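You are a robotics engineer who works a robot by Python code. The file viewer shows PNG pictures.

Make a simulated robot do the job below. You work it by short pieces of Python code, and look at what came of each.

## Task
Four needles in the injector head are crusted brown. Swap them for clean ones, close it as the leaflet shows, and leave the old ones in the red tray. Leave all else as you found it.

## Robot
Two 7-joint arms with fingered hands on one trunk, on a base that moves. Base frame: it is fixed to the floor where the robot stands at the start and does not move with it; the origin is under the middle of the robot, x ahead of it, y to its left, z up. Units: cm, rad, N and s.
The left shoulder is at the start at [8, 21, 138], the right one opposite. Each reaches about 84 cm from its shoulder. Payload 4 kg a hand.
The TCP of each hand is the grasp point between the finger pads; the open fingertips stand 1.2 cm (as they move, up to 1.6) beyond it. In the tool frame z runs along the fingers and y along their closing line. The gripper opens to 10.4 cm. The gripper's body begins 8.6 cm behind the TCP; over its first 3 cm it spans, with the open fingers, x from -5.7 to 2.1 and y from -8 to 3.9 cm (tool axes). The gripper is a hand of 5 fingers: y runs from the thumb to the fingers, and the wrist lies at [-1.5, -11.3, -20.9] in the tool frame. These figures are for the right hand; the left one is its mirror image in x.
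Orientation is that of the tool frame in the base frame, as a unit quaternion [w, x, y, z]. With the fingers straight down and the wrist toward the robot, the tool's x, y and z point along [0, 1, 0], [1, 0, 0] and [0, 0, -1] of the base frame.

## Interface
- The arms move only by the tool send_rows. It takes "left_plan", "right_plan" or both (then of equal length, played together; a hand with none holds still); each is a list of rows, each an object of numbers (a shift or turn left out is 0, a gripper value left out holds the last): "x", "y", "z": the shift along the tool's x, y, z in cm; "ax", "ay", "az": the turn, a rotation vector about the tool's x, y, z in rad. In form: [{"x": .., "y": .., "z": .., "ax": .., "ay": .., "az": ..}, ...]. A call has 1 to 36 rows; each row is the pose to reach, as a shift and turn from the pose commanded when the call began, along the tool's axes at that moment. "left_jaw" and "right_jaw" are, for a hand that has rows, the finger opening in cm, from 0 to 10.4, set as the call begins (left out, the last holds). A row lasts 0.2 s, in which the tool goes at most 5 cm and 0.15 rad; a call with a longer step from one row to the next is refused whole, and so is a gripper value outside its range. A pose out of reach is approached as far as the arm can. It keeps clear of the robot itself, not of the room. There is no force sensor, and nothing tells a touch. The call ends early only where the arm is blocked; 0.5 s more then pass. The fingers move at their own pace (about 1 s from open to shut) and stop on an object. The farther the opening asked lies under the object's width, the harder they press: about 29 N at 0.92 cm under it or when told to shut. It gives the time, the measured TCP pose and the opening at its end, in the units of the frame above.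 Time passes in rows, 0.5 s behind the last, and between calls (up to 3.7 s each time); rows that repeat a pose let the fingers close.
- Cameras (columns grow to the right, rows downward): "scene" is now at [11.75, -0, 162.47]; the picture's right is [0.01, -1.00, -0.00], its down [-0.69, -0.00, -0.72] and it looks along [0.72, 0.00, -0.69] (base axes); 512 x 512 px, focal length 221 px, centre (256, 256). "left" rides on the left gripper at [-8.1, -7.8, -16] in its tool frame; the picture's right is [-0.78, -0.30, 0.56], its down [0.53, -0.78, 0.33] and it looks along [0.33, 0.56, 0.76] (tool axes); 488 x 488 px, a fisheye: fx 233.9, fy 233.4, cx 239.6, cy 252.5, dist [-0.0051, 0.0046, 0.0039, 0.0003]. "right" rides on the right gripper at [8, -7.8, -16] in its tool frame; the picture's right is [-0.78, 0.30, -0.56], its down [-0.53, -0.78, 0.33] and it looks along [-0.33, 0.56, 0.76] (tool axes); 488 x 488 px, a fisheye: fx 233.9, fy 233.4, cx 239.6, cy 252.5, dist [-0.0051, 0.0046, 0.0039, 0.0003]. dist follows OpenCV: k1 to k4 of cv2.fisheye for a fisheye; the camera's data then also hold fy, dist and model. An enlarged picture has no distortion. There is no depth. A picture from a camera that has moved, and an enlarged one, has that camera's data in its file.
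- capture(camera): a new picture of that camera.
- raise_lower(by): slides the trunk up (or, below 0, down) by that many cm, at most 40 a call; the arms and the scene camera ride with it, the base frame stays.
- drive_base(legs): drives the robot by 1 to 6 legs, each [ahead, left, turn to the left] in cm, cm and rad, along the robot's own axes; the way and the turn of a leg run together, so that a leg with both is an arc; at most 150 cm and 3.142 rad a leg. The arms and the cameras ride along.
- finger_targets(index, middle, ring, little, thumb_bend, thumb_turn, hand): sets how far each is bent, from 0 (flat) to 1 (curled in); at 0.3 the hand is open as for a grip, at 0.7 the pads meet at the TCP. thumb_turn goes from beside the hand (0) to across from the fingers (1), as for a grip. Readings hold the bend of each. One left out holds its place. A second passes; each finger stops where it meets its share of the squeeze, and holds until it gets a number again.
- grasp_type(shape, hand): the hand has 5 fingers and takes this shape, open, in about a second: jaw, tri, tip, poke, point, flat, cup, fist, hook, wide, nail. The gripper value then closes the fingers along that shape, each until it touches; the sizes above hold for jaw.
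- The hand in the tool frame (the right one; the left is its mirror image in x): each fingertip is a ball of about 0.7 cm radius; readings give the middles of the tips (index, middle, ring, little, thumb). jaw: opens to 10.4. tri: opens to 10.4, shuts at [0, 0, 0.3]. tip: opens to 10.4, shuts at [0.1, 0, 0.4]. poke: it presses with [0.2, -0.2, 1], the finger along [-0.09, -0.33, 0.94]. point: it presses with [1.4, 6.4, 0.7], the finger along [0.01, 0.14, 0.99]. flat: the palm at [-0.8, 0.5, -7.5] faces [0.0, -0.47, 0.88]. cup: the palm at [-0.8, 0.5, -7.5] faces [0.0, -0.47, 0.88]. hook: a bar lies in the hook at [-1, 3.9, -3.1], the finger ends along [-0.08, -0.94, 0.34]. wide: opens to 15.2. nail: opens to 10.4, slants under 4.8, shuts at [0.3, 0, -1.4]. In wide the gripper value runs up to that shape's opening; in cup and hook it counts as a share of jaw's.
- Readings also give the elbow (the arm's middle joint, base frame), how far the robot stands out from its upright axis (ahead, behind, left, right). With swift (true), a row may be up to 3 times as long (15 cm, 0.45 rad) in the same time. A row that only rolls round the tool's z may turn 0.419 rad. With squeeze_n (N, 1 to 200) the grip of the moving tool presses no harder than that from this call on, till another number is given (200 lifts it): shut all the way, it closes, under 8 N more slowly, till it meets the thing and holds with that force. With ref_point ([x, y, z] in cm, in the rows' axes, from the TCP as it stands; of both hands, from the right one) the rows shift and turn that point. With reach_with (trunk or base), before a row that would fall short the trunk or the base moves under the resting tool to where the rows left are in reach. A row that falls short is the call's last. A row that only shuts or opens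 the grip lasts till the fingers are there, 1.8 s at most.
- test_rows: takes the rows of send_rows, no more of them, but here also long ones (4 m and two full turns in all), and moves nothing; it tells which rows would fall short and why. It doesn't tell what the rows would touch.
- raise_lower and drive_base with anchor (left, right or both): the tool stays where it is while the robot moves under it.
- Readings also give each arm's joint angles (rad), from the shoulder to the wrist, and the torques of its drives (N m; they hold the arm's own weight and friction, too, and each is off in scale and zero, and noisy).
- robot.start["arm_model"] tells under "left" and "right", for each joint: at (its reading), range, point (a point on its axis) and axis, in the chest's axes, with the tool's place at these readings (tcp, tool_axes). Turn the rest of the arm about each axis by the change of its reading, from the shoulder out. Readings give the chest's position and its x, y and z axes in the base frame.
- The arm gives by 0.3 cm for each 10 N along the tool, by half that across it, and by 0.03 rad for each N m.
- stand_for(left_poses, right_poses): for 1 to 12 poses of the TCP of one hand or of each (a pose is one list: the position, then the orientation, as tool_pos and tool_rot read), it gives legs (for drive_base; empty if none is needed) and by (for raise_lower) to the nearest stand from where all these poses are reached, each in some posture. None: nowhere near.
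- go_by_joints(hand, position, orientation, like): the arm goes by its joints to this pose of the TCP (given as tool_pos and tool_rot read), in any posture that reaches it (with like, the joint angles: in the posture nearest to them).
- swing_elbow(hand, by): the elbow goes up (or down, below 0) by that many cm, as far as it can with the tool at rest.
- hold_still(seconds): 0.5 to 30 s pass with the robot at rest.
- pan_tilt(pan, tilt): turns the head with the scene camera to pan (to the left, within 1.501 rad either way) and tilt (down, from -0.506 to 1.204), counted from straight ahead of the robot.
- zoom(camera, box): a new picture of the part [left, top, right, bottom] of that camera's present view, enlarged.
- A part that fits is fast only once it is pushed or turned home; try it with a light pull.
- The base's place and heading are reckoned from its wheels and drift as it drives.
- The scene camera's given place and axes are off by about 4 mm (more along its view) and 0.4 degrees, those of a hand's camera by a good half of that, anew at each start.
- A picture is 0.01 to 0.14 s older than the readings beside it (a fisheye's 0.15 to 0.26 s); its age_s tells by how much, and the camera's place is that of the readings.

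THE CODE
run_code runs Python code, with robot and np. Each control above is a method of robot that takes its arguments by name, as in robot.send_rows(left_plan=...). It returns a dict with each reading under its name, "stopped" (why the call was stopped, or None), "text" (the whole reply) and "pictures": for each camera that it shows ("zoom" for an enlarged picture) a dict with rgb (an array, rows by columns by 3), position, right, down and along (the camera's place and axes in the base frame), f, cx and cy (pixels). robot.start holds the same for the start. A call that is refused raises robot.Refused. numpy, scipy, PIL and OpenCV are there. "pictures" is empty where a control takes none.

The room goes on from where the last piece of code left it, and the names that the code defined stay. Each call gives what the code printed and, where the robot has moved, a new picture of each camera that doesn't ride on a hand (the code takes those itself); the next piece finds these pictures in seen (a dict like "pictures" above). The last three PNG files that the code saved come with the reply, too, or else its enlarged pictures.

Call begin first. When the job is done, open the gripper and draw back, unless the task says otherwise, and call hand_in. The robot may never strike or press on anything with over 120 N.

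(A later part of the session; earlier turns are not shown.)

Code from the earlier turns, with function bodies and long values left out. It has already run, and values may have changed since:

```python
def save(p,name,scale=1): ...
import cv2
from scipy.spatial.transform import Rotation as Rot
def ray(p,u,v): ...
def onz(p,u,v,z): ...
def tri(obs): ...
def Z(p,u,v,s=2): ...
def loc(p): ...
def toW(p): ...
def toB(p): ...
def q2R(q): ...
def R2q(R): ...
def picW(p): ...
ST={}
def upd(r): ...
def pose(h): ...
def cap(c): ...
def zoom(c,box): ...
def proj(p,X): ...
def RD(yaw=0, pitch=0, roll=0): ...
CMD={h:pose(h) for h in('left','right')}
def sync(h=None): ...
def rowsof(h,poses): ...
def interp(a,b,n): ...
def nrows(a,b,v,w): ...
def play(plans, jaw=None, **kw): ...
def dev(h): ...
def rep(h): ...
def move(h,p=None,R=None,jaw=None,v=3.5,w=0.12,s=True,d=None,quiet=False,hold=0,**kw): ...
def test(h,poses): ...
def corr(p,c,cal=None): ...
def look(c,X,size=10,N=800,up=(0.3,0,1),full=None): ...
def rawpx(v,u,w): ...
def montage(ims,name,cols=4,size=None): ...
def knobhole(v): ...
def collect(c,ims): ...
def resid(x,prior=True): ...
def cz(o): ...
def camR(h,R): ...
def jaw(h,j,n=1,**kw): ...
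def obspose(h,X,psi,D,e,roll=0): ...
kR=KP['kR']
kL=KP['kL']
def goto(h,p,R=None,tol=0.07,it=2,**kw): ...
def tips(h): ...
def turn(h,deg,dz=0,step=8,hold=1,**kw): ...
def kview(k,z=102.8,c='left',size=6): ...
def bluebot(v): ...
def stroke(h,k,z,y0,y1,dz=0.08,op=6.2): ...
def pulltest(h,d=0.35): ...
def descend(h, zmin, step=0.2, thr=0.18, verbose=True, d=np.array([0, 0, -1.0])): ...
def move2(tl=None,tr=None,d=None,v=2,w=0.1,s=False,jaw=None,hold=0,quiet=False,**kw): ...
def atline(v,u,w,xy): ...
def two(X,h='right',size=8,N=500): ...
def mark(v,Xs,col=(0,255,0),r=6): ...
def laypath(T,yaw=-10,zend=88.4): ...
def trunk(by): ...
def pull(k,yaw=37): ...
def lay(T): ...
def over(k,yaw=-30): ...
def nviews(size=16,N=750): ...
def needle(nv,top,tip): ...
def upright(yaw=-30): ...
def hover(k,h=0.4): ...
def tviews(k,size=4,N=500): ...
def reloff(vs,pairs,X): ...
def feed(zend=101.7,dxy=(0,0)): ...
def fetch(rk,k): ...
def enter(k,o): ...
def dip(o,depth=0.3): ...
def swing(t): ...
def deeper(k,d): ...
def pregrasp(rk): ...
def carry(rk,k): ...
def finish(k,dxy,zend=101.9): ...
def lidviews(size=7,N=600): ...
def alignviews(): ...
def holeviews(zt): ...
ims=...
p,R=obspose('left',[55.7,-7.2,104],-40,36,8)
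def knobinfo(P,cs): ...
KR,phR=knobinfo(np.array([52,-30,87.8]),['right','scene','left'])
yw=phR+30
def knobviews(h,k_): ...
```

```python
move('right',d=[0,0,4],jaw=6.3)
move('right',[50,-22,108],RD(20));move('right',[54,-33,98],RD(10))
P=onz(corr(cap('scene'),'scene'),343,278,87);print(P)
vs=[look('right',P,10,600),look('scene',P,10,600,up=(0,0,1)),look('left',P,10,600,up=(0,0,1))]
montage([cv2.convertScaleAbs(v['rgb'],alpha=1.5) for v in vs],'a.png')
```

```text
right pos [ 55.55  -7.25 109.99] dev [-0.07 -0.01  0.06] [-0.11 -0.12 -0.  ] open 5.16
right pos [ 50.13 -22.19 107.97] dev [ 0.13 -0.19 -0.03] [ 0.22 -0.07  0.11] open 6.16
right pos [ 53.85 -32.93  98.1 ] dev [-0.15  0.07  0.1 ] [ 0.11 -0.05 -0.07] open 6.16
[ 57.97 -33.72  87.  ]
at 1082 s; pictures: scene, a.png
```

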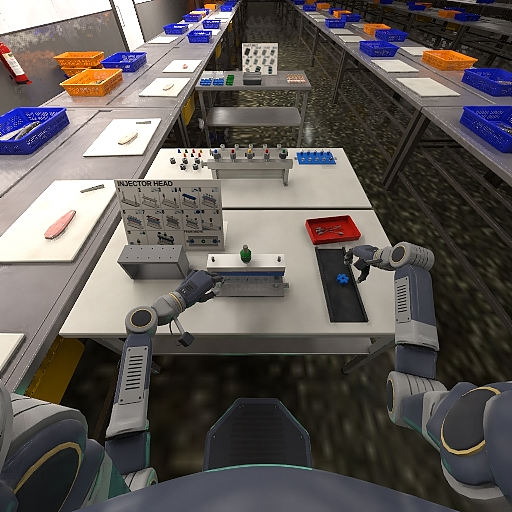

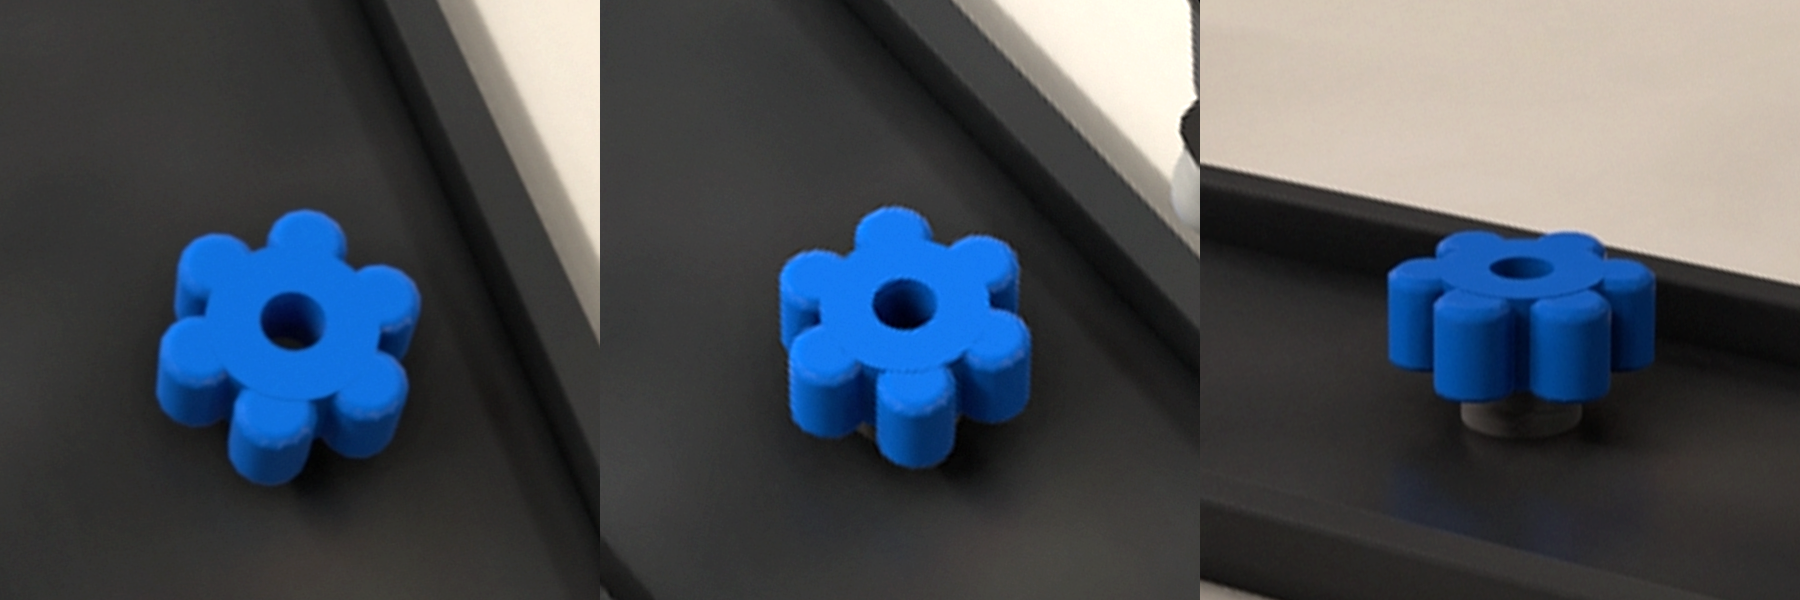

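```python
P=tri([(vs[0],293,321),(vs[1],304,304),(vs[2],322,267)])[0]
KR,phR=knobinfo(P,['right','scene','left'])
yw=phR+30
goto('right',[KR[0],KR[1],91],RD(yw),v=2,jaw=5.6)
goto('right',[KR[0],KR[1],87.5],RD(yw),v=1)
jaw('right',4.3,5);print(tips('right').ravel())
def kv2(h,X):
    o='left' if h=='right' else 'right'
    return [cv2.convertScaleAbs(v['rgb'],alpha=1.5) for v in(look(h,X,8,600),look(o,X,8,600,up=(0,0,1)),look('scene',X,8,600,up=(0,0,1)))]
montage(kv2('right',KR-[0,0,0.7]),'b.png')
```

```text
[ 57.29 -33.26  87.83] [0.06, 0.06, 0.04] lobe at -28.986954897620137
right pos [ 57.27 -33.34  90.92] dev [-0.01 -0.07 -0.08] [-0.1   0.31  0.08] open 5.46
right pos [ 57.36 -33.29  87.56] dev [ 0.08 -0.03  0.06] [-0.05 -0.1  -0.44] open 5.46
[ 0.83  2.92  0.4  -0.86  2.81  0.44 -0.04 -3.08  0.29]
at 1087 s; pictures: scene, a.png, b.png
```

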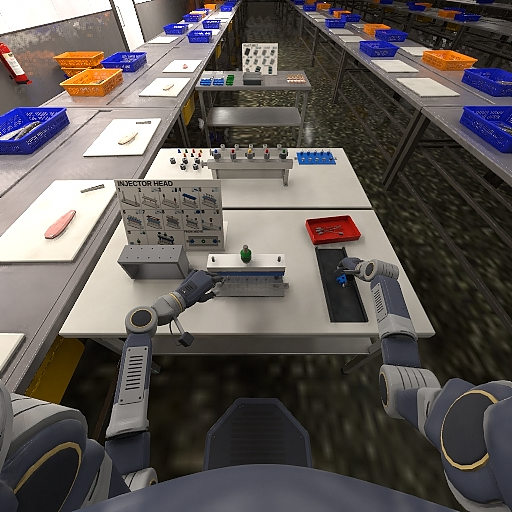

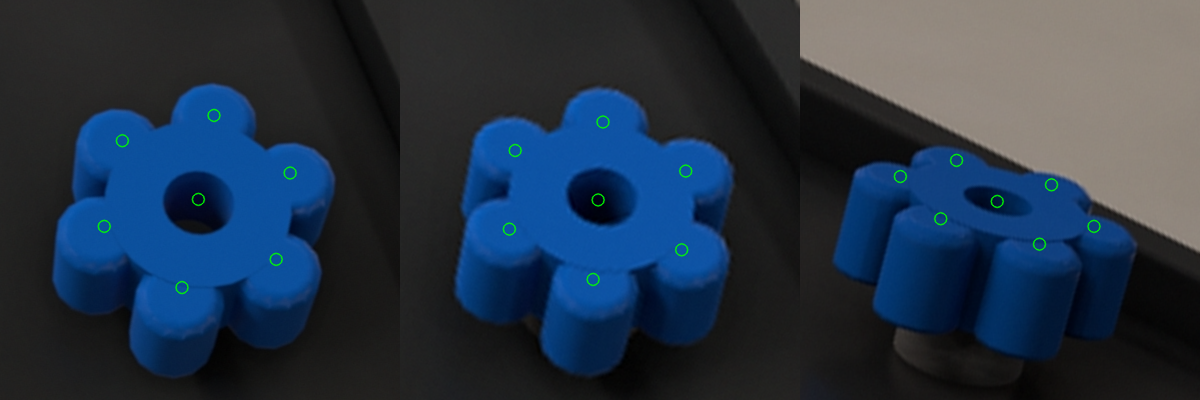

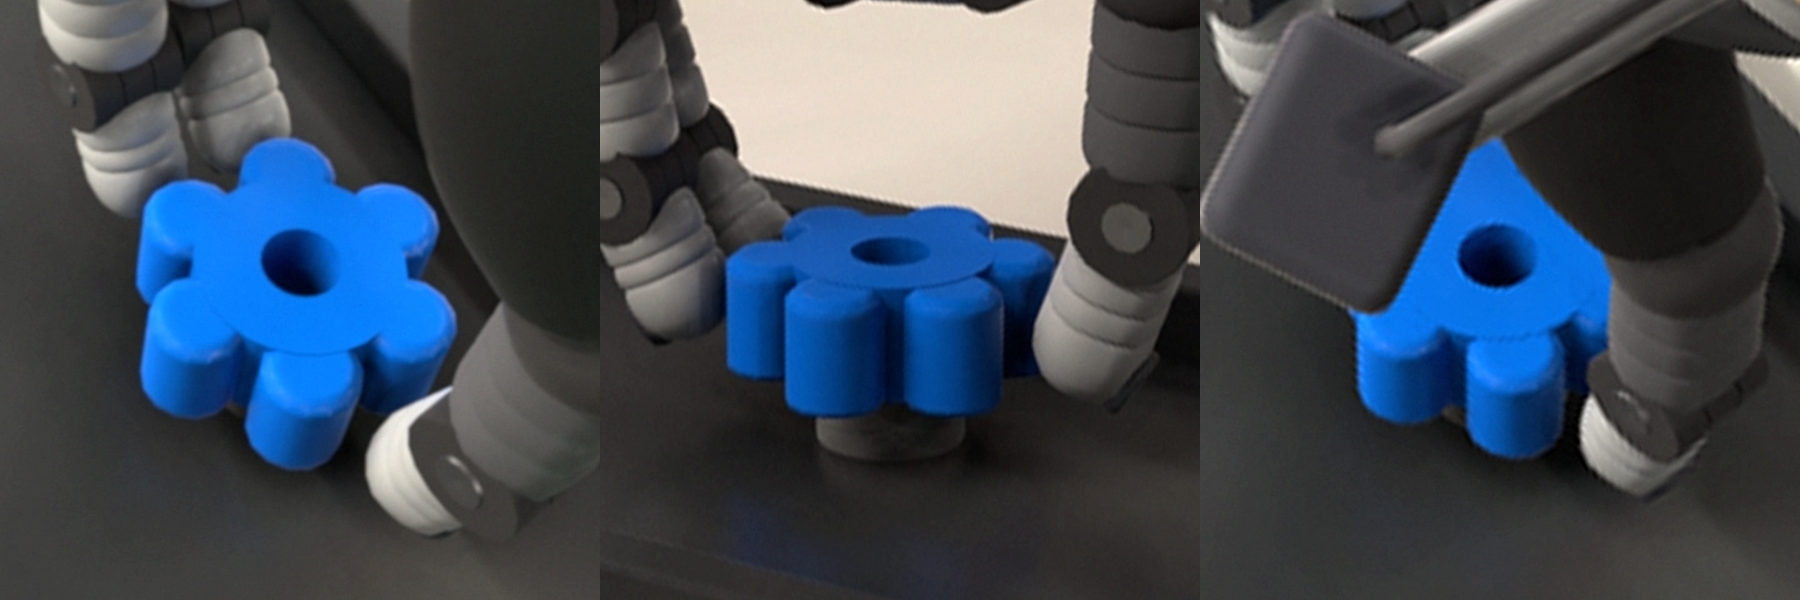

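```python
jaw('right',2.6,8,squeeze_n=6);print(tips('right').ravel(),ST['right_opening'])
ims=kv2('right',KR-[0,0,0.7])[:2]
if ST['right_opening']>2.65 or tips('right')[0,1]>2.05:
    move('right',d=[0,0,1.5],s=False,v=0.4,hold=1);print(tips('right').ravel(),ST['right_opening'])
    ims+=kv2('right',KR+[0,0,0.8])[:2]
montage(ims,'a.png',2)
```

```text
[ 0.91  2.27  0.39 -0.84  2.41  0.4   0.01 -2.46  0.3 ] 3.23
right pos [ 57.22 -33.4   88.85] dev [-0.06 -0.14 -0.15] [-0.11 -0.2  -0.44] open 3.23
[ 0.91  2.27  0.39 -0.84  2.41  0.4   0.01 -2.46  0.3 ] 3.23
at 1090 s; pictures: scene, a.png
```

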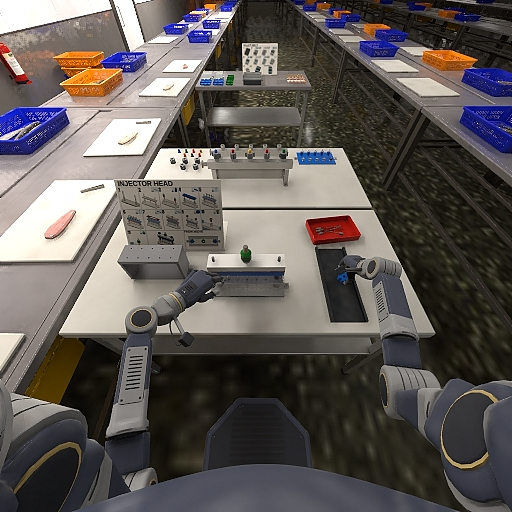

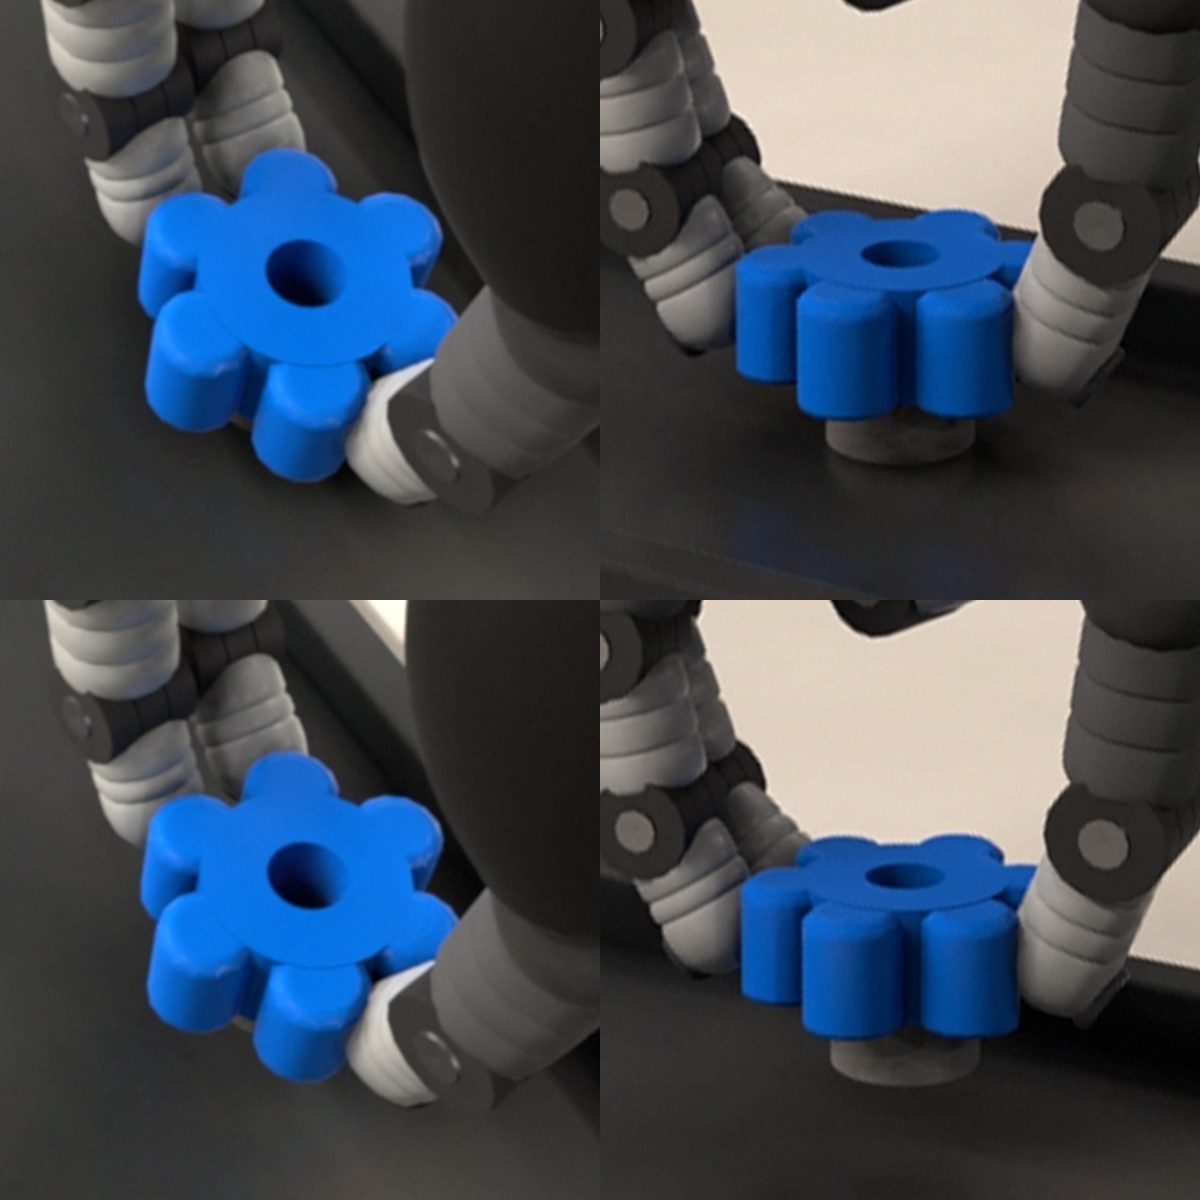

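```python
move('right',d=[0,0,8],s=False,v=1.5)
move('right',[56,-24,109],RD(30),v=2.5);print(ST['right_opening'])
move('right',[kR[0],kR[1],109],RD(120),v=2.5,w=0.1);print(ST['right_opening'])
goto('right',[kR[0],kR[1],106.1],RD(120),v=1);print(tips('right').ravel())
kv=knobviews('right',kR)
```

```text
right pos [ 57.28 -33.24  96.95] dev [-0.01  0.03 -0.05] [-0.11 -0.2  -0.44] open 3.24
right pos [ 56.11 -24.04 108.92] dev [ 0.11 -0.04 -0.08] [-0.17  0.28  0.43] open 3.09
3.09
right pos [ 55.74  -7.19 109.2 ] dev [ 0.01 -0.01  0.2 ] [ 0.28 -0.23 -0.32] open 3.22
3.22
right pos [ 55.81  -7.11 106.04] dev [ 0.08  0.06 -0.06] [0.04 0.16 0.02] open 3.22
[ 0.92  2.23  0.38 -0.86  2.38  0.4   0.01 -2.5   0.34]
at 1099 s; pictures: scene, a.png
```

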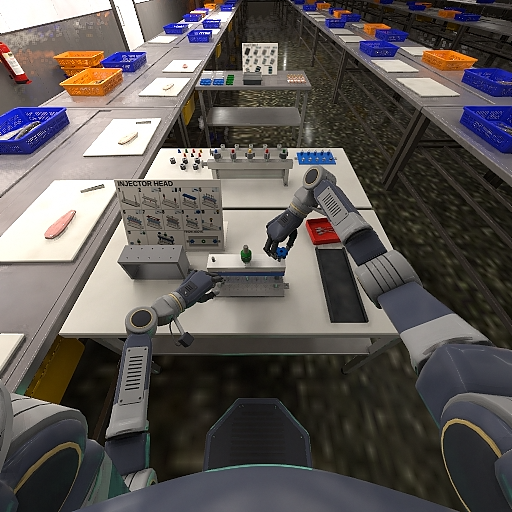

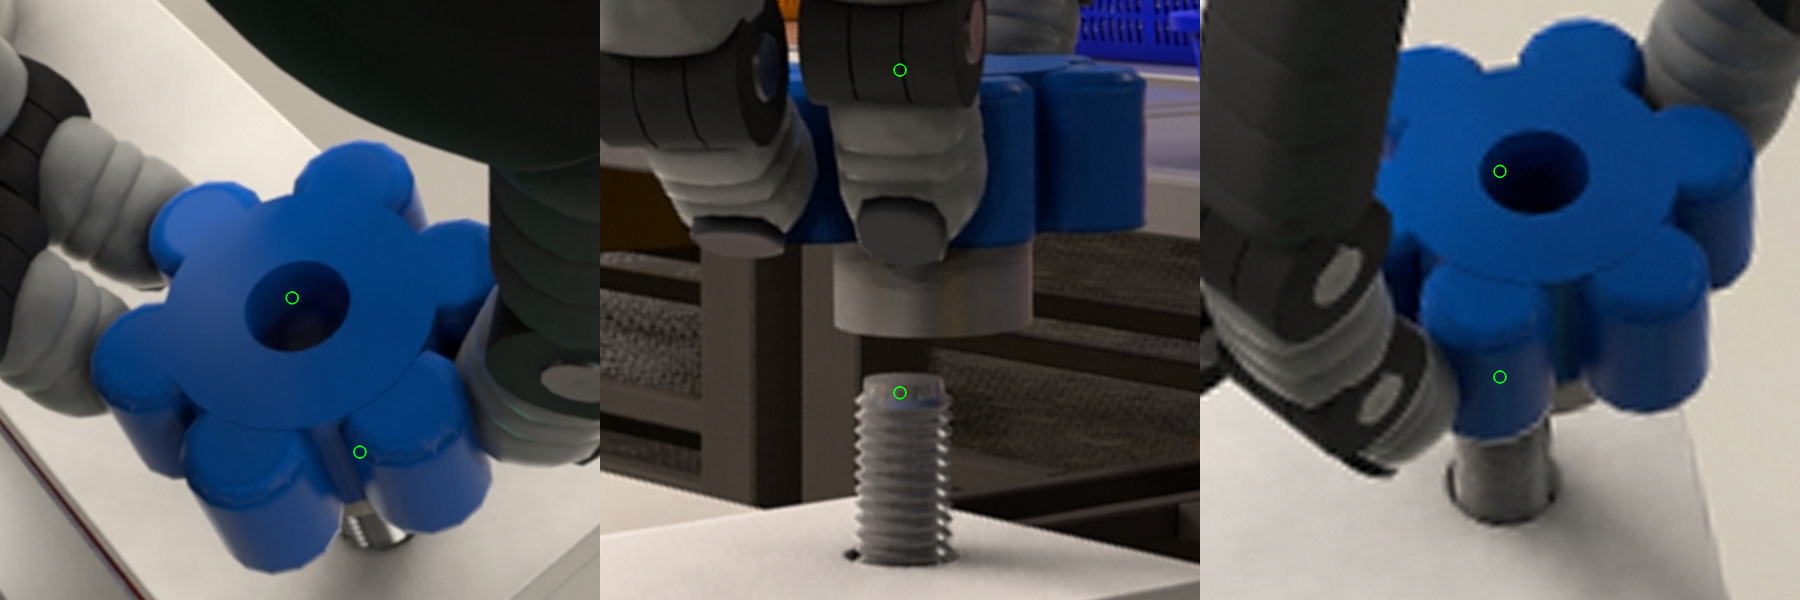

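```python
move('right',d=[0.0,0.33,-0.25],s=False,v=0.2,hold=1);kv=knobviews('right',kR)
```

```text
right pos [ 55.74  -6.85 105.91] dev [ 0.02 -0.    0.06] [-0.12  0.19 -0.09] open 3.29
at 1101 s; pictures: scene, a.png
```

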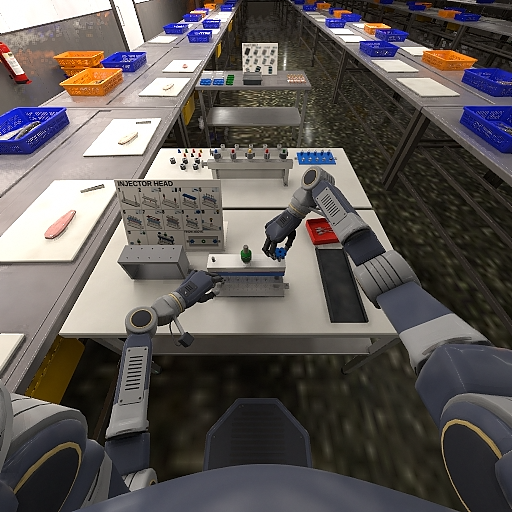

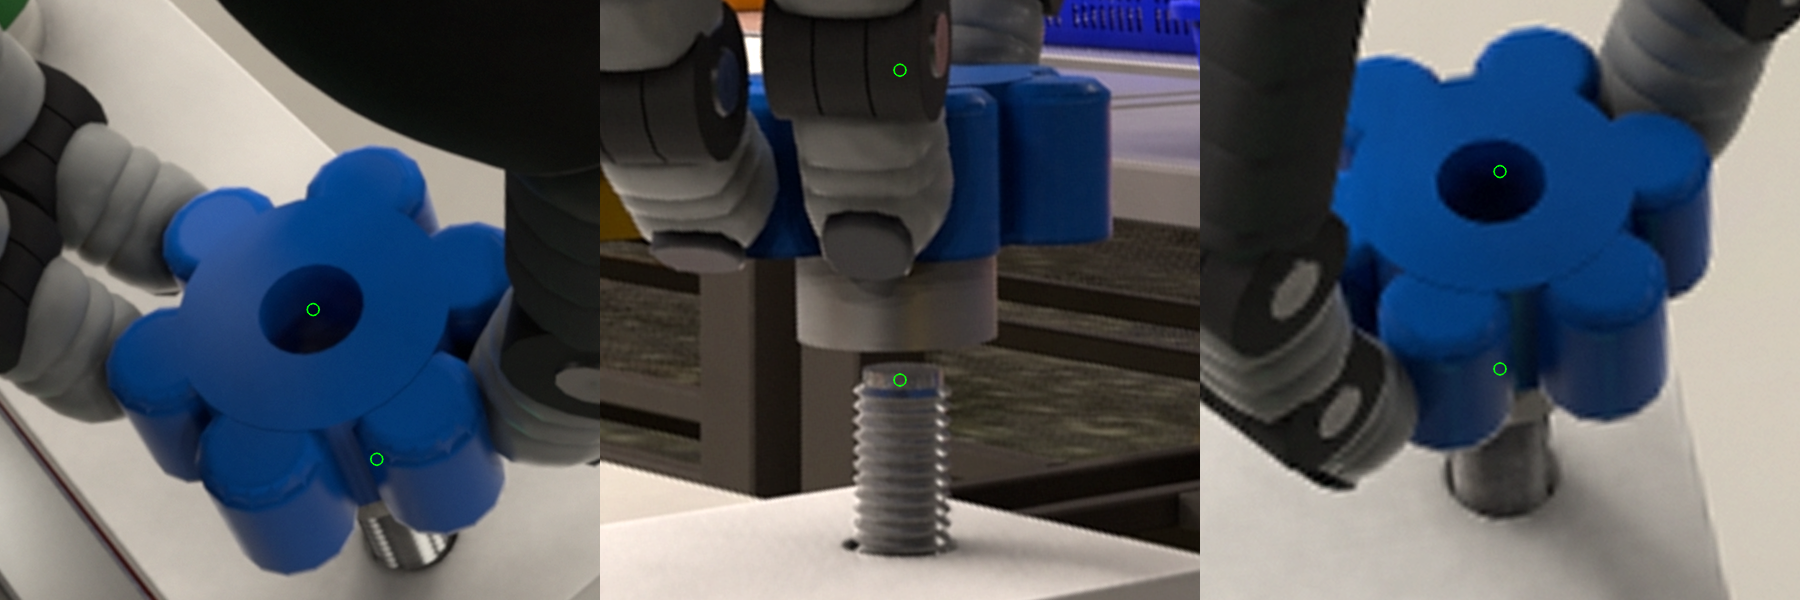

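```python
move('right',d=[0.0,-0.08,0],s=False,quiet=True)
print(descend('right',104.1,step=0.25,thr=0.25));print(tips('right').ravel());rep('right')
kv=knobviews('right',kR)
```

```text
[(105.6, 105.64, -0.01), (105.35, 105.34, -0.06), (105.1, 105.03, -0.12), (104.85, 104.88, -0.02), (104.6, 104.58, -0.07), (104.35, 104.41, 0.01), (104.1, 104.37, 0.22)]
False
[ 0.9   2.33  0.4  -0.92  2.27  0.4   0.02 -2.59  0.29]
right pos [ 55.81  -6.83 104.37] dev [0.09 0.1  0.27] [-0.16  0.04  0.02] open 3.33
at 1106 s; pictures: scene, a.png
```

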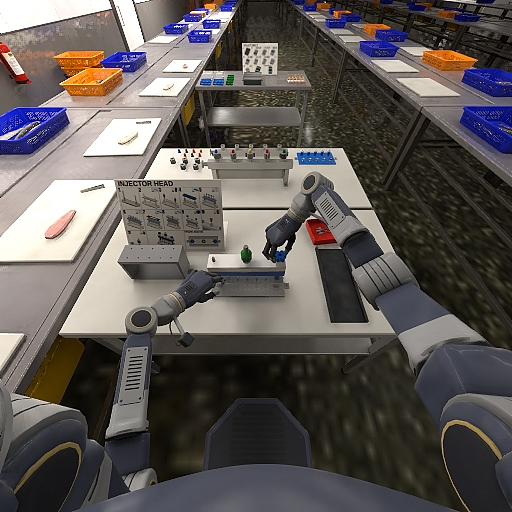

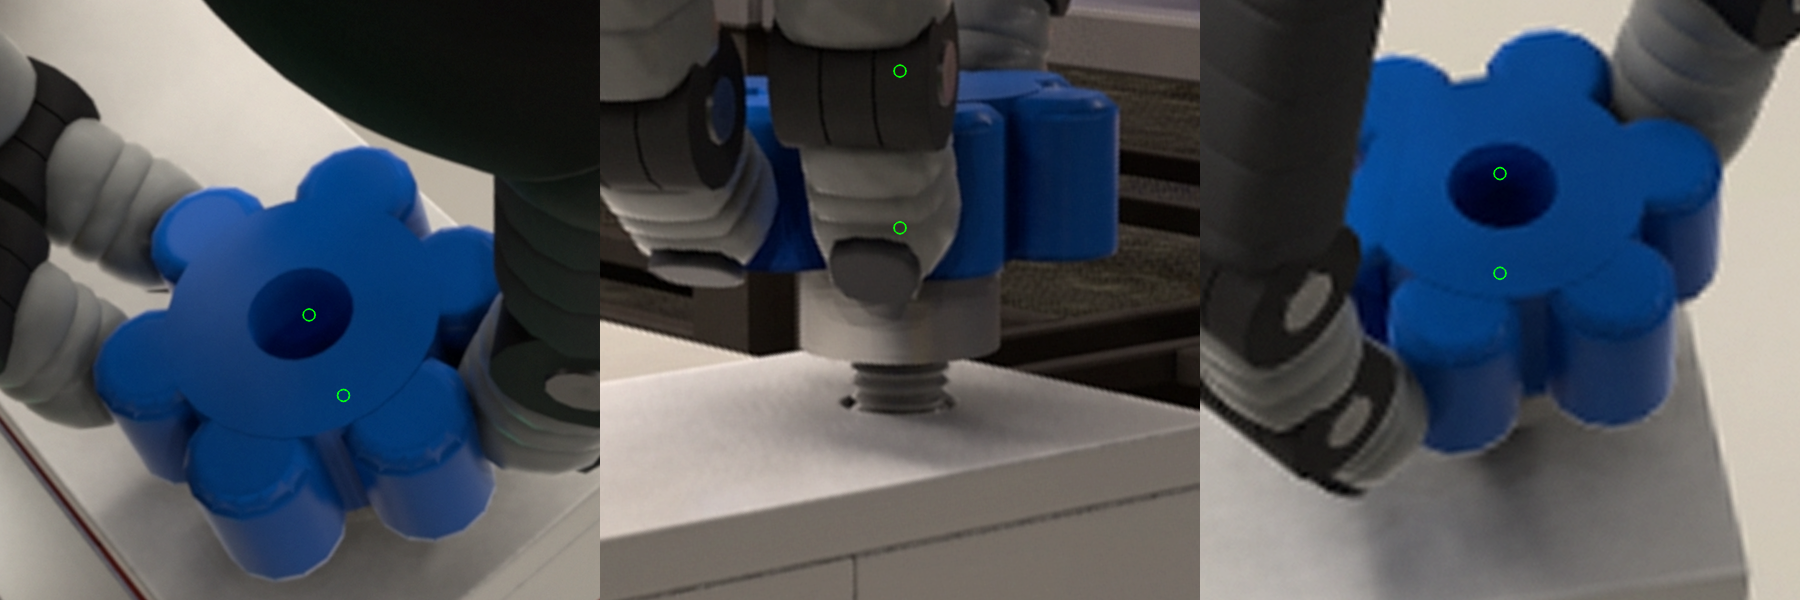

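```python
def turnto(h,deg,d,step=7,hold=1,**kw):
    p,R=CMD[h];n=max(1,int(np.ceil(abs(deg)/step)))
    ps=[(p+np.array(d)*i/n,Rot.from_euler('z',deg*i/n,degrees=True).as_matrix()@R) for i in range(1,n+1)]
    return play({h:ps+[ps[-1]]*hold},**kw)
jaw('right',2.0,4,squeeze_n=14);print(tips('right').ravel())
ims=[kview(kR,103.0)]
turnto('right',-90,[0,-0.12,0.03]);rep('right');ims.append(kview(kR,103.0))
turnto('right',-90,[0,-0.12,0.0]);rep('right');ims.append(kview(kR,103.0))
move('right',d=[0,0,0.15],s=False,quiet=True)
print('pull',pulltest('right'));print([bluebot(v) for v in ims])
montage(ims,'a.png',3)
```

```text
[ 0.78  2.2   0.38 -0.92  2.27  0.4   0.02 -2.34  0.27]
right pos [ 55.77  -7.1  104.37] dev [ 0.04 -0.06  0.24] [ 0.03 -0.36 -0.06] open 3.09
right pos [ 55.67  -7.28 104.2 ] dev [-0.06 -0.12  0.07] [-0.19 -0.12  0.14] open 3.13
pull -0.03999999999999204
[(np.int32(95), np.int32(268)), (np.int32(99), np.int32(275)), (np.int32(105), np.int32(280))]
at 1114 s; pictures: scene, a.png
```

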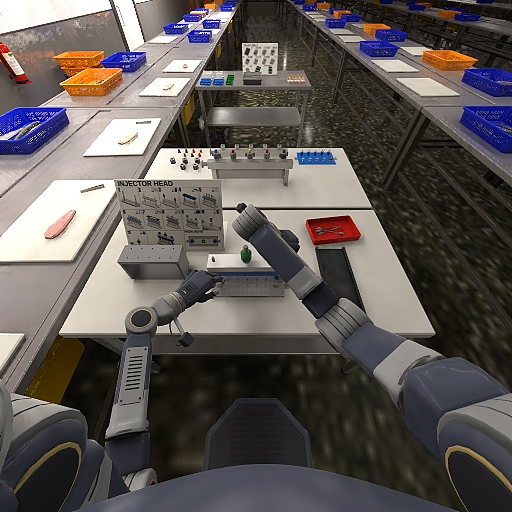

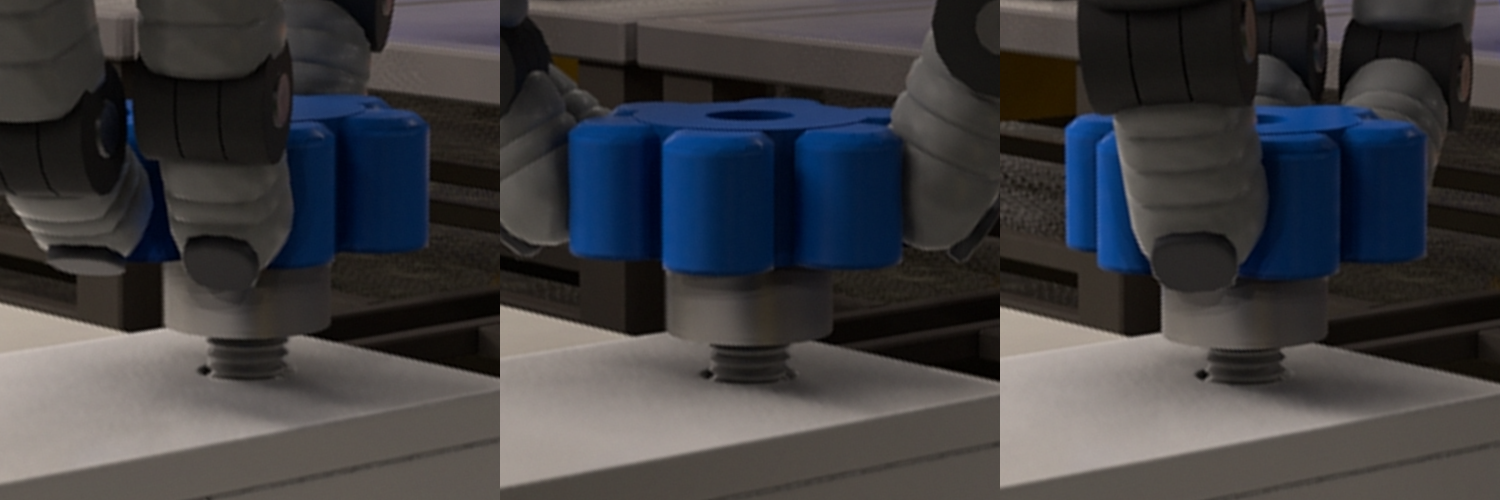

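```python
def curyaw(h): return np.degrees(np.arctan2(CMD[h][1][1,1],CMD[h][1][0,1]))
def regrip(h,k_,z,y0,off=(0,0),sq=16):
    jaw(h,6.2,4)
    turn(h,y0-curyaw(h),step=8.4);goto(h,[k_[0]+off[0],k_[1]+off[1],z],RD(y0))
    jaw(h,4.3,3);jaw(h,1.5,5,squeeze_n=sq)
ims=[];done=180
for i in range(6):
    z=103.6+0.6-0.15*done/360
    regrip('right',kR,z,120,(-0.05,0.2))
    r=turnto('right',-180,[0.05,-0.2,-0.08],step=7.5);done+=180;rep('right')
    ims.append(kview(kR,103.0));print(done,bluebot(ims[-1]),tips('right').ravel(),ST['right_joint torques'][-1])
    if r['stopped']: break
montage(ims,'a.png',3)
```

```text
right pos [ 55.7   -7.08 104.18] dev [ 0.03 -0.1   0.06] [-0.06  0.1   0.14] open 6.18
right pos [ 55.59  -7.21 104.13] dev [-0.14 -0.04  0.08] [-0.1  -0.06 -0.32] open 2.95
360 (np.int32(110), np.int32(286)) [ 0.89  2.16  0.42 -0.88  2.31  0.39 -0.07 -2.4   0.27] 0.16
right pos [ 55.54  -6.98 104.09] dev [-0.13 -0.01  0.04] [ 0.06 -0.1  -0.09] open 6.31
right pos [ 55.53  -7.26 104.15] dev [-0.19 -0.09  0.18] [ 0.    0.   -0.32] open 3.17
540 (np.int32(118), np.int32(293)) [ 0.81  2.14  0.45 -0.84  2.44  0.38 -0.1  -2.48  0.25] 0.08
right pos [ 55.96  -6.89 104.01] dev [0.29 0.08 0.03] [ 0.12 -0.19 -0.09] open 6.12
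right pos [ 55.57  -7.27 103.89] dev [-0.16 -0.1  -0.01] [ 0.01  0.41 -0.09] open 3.02
720 (np.int32(105), np.int32(283)) [ 0.75  2.    0.4  -0.88  2.22  0.22 -0.24 -2.33  0.22] 0.49
right pos [ 55.67  -6.94 103.78] dev [-0.    0.03 -0.12] [-0.41  0.01 -0.09] open 6.16
right pos [ 55.54  -7.31 103.61] dev [-0.18 -0.14 -0.21] [-0.22  0.13 -0.09] open 3.12
900 (np.int32(112), np.int32(290)) [ 0.87  2.15  0.42 -0.84  2.29  0.37 -0.15 -2.33  0.13] 0.27
right pos [ 55.8   -6.97 103.82] dev [ 0.12  0.01 -0.01] [-0.16  0.04 -0.21] open 6.31
right pos [ 55.44  -7.23 103.77] dev [-0.28 -0.06  0.02] [-0.22  0.13  0.02] open 3.1
1080 (np.int32(121), np.int32(301)) [ 0.8   2.22  0.4  -1.05  2.35  0.3  -0.03 -2.22  0.28] 0.21
right pos [ 55.6   -6.93 103.73] dev [-0.07  0.05 -0.02] [-0.1  -0.06 -0.09] open 6.16
right pos [ 55.39  -7.35 103.62] dev [-0.33 -0.18 -0.05] [-0.16  0.04 -0.32] open 3.06
1260 (np.int32(124), np.int32(303)) [ 0.8   2.18  0.33 -0.73  2.28  0.35  0.12 -2.27  0.29] 0.13
at 1214 s; pictures: scene, a.png
```

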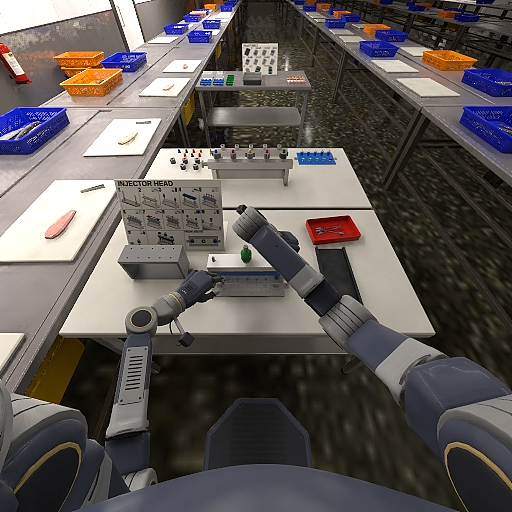

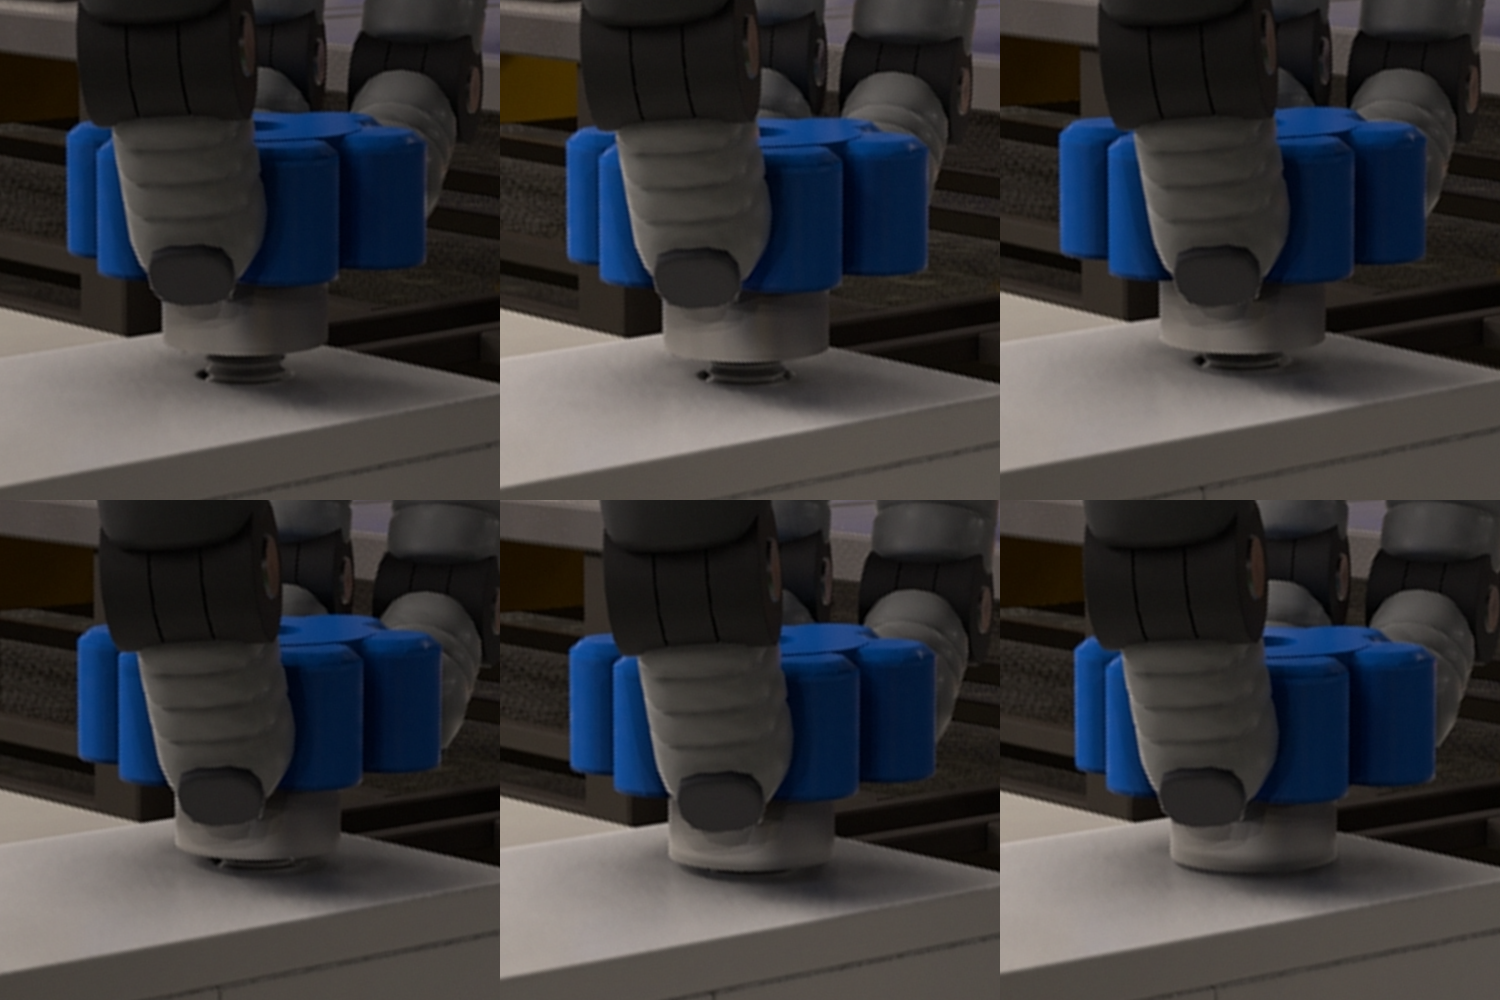

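```python
def handview(h,N=300):
    p,R=pose(h);return look(h,p+R@[0,0,-0.45],6,N,up=tuple(R@[0.0,0.3,-1]))
def snug(h,n,deg=-20,d=(0,0,0)):
    ims=[handview(h)];log=[]
    for i in range(n):
        r=turnto(h,deg,d,step=5)
        v=handview(h);ims.append(v)
        print(round(curyaw(h)),'devyaw',dev(h)[1][2].round(2),'t7',ST[h+'_joint torques'][-1],tips(h)[:,:2].ravel(),ST[h+'_opening'])
        if r['stopped'] or abs(dev(h)[1][2])>1.0: break
    montage(ims,'a.png',5)
regrip('right',kR,103.62,120,(-0.05,0.2),sq=20)
snug('right',9,-20,(0.005,-0.022,-0.008))
save(kview(kR,102.8),'b.png')
```

```text
right pos [ 55.61  -7.07 103.67] dev [-0.06 -0.1   0.05] [ 0.06 -0.1   0.37] open 6.19
100 devyaw 0.39 t7 0.13 [ 0.74  2.22 -0.89  2.3  -0.15 -2.32] 3.1
80 devyaw 0.17 t7 0.14 [ 0.74  2.22 -0.89  2.3  -0.15 -2.32] 3.1
60 devyaw 0.57 t7 0.19 [ 0.84  2.38 -0.89  2.39 -0.17 -2.31] 3.09
40 devyaw 0.24 t7 0.15 [ 0.84  2.38 -0.89  2.39  0.   -2.17] 3.02
20 devyaw 0.02 t7 0.1 [ 0.84  2.38 -0.89  2.39  0.   -2.17] 3.01
0 devyaw 0.06 t7 0.08 [ 0.84  2.38 -0.89  2.39 -0.06 -2.21] 2.97
-20 devyaw 0.29 t7 0.0 [ 0.84  2.38 -0.89  2.39 -0.06 -2.21] 2.97
-40 devyaw 0.03 t7 0.11 [ 0.92  2.21 -0.82  2.37 -0.15 -2.17] 3.06
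-60 devyaw 0.25 t7 0.12 [ 0.92  2.21 -0.82  2.37 -0.15 -2.17] 3.01
at 1237 s; pictures: scene, a.png, b.png
```

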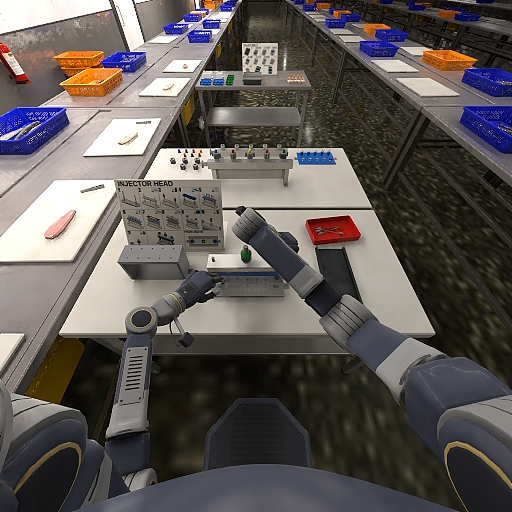

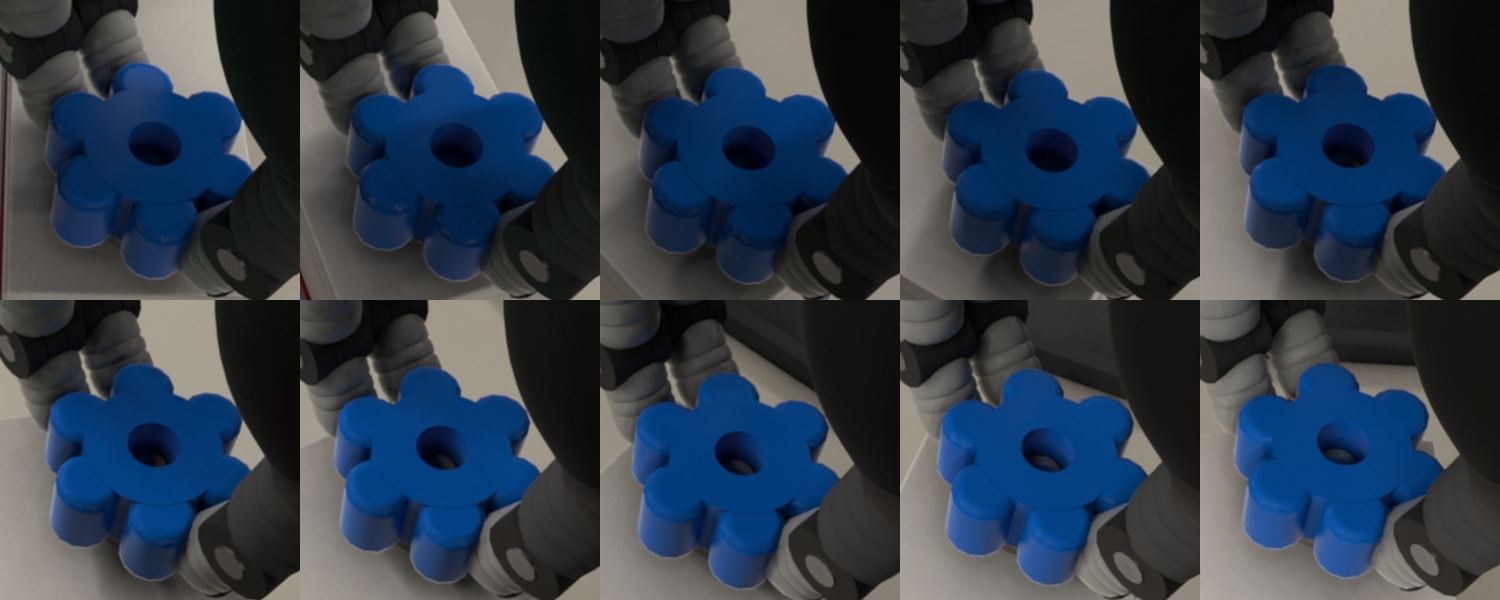

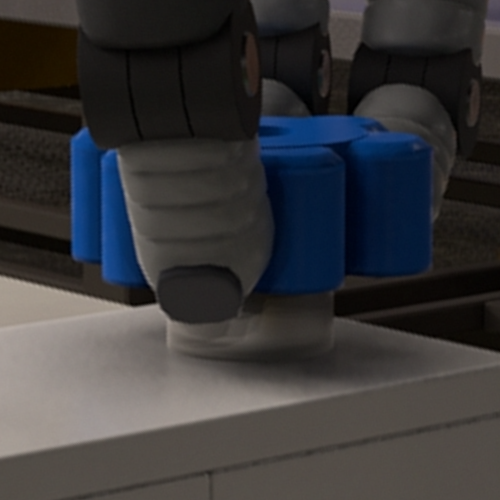

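```python
regrip('right',kR,103.58,120,(-0.05,0.2),sq=20)
snug('right',9,-12,(0.003,-0.013,0))
save(kview(kR,102.8),'b.png')
```

```text
right pos [ 55.65  -6.92 103.53] dev [-0.03  0.05 -0.05] [ 0.13  0.22 -0.21] open 6.1
108 devyaw 0.06 t7 0.16 [ 0.81  2.2  -0.9   2.32 -0.13 -2.35] 2.91
96 devyaw -0.06 t7 0.19 [ 0.81  2.2  -0.9   2.32 -0.13 -2.35] 2.92
84 devyaw 0.08 t7 0.28 [ 0.81  2.2  -0.95  2.17 -0.07 -2.3 ] 2.91
72 devyaw -0.09 t7 0.31 [ 0.81  2.2  -0.95  2.17 -0.19 -2.29] 2.9
60 devyaw 0.1 t7 0.33 [ 0.81  2.2  -1.01  2.26 -0.19 -2.29] 2.86
48 devyaw 0.14 t7 0.35 [ 0.81  2.2  -0.85  2.29 -0.19 -2.29] 2.86
36 devyaw 0.1 t7 0.4 [ 0.82  2.08 -0.92  2.26 -0.09 -2.2 ] 2.81
24 devyaw 0.01 t7 0.45 [ 1.02  2.14 -1.02  1.99  0.02 -2.21] 2.68
12 devyaw -0.1 t7 0.38 [ 1.02  2.14 -1.02  1.99 -0.12 -2.11] 2.71
at 1256 s; pictures: scene, a.png, b.png
```

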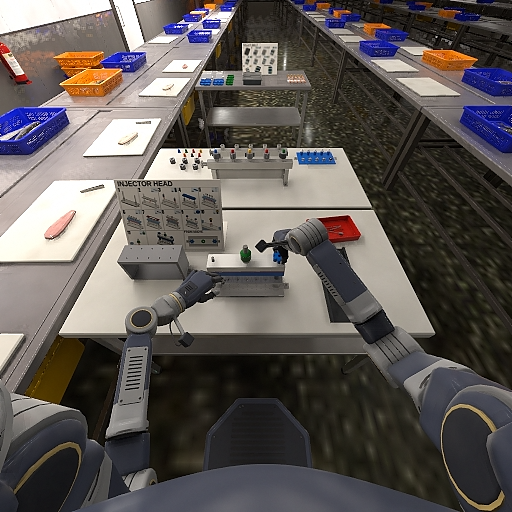

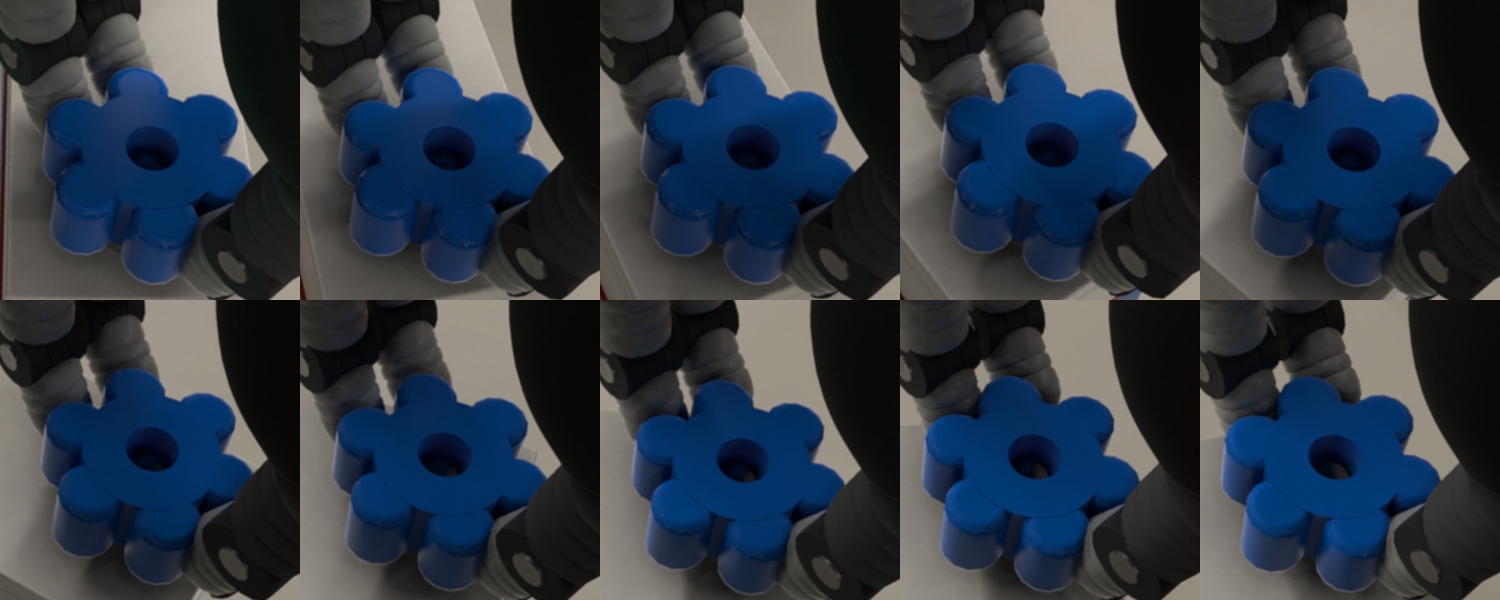

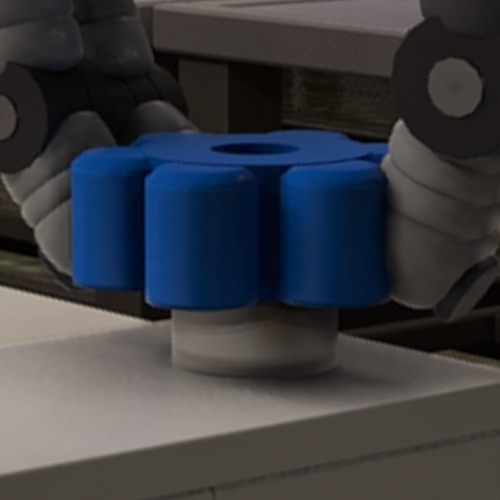

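```python
def phase(v,X):
    # lobe angle from the far-side outline of the knob's top face
    im=cv2.GaussianBlur(v['rgb'],(0,0),1).astype(float);m=(im[...,2]>1.6*im[...,0]+10).astype(float)
    a0=np.arctan2(*(X-v['position'])[[1,0]])
    th=a0+np.radians(np.arange(-60,60,1.0));val=[]
    for a_ in th:
        s=0
        for r_ in(1.75,1.85,1.95):
            u=proj(v,X+r_*np.array([np.cos(a_),np.sin(a_),0])+[0,0,-0.1]);s+=m[int(round(u[1])),int(round(u[0]))]
        val.append(s)
    return np.degrees(np.angle((np.array(val)*np.exp(6j*th)).sum()))/6
def kphase(h,k_,z=104.07):
    v=look(h,[k_[0],k_[1],z],6,400);e=knobhole(v)
    X=onz(v,*e[0],z) if e else np.array([k_[0],k_[1],z])
    return phase(v,X),v
jaw('right',6.4,4)
ph,v=kphase('right',kR);print('lobe',ph);ims=[v]
y0=ph+30+60*np.round((70-ph-30)/60);print(y0)
regrip('right',kR,103.58,y0,(-0.03,0.12),sq=32)
snug('right',6,-8,(0.0,-0.01,0))
jaw('right',6.4,4)
ph2,v=kphase('right',kR);print('lobe',ph2);ims+=[v];montage(ims,'b.png')
```

```text
lobe -4.37990008881198
85.62009991118802
right pos [ 55.6   -6.92 103.53] dev [-0.1   0.13 -0.05] [ 0.14 -0.08 -0.09] open 6.12
78 devyaw 0.44 t7 0.14 [ 0.86  2.24 -0.81  2.32 -0.4  -2.33] 2.6
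70 devyaw 0.39 t7 0.28 [ 0.84  2.13 -0.72  2.27 -0.26 -2.32] 2.56
62 devyaw 0.64 t7 0.29 [ 0.77  2.2  -0.89  2.3  -0.26 -2.33] 2.58
54 devyaw 0.66 t7 0.42 [ 0.77  2.2  -1.02  2.3  -0.11 -2.35] 2.67
46 devyaw 0.55 t7 0.39 [ 0.77  2.2  -1.02  2.3  -0.07 -2.19] 2.67
38 devyaw 0.99 t7 0.45 [ 0.77  2.2  -0.96  2.43 -0.41 -2.23] 2.58
lobe 17.94742525083419
at 1273 s; pictures: scene, a.png, b.png
```

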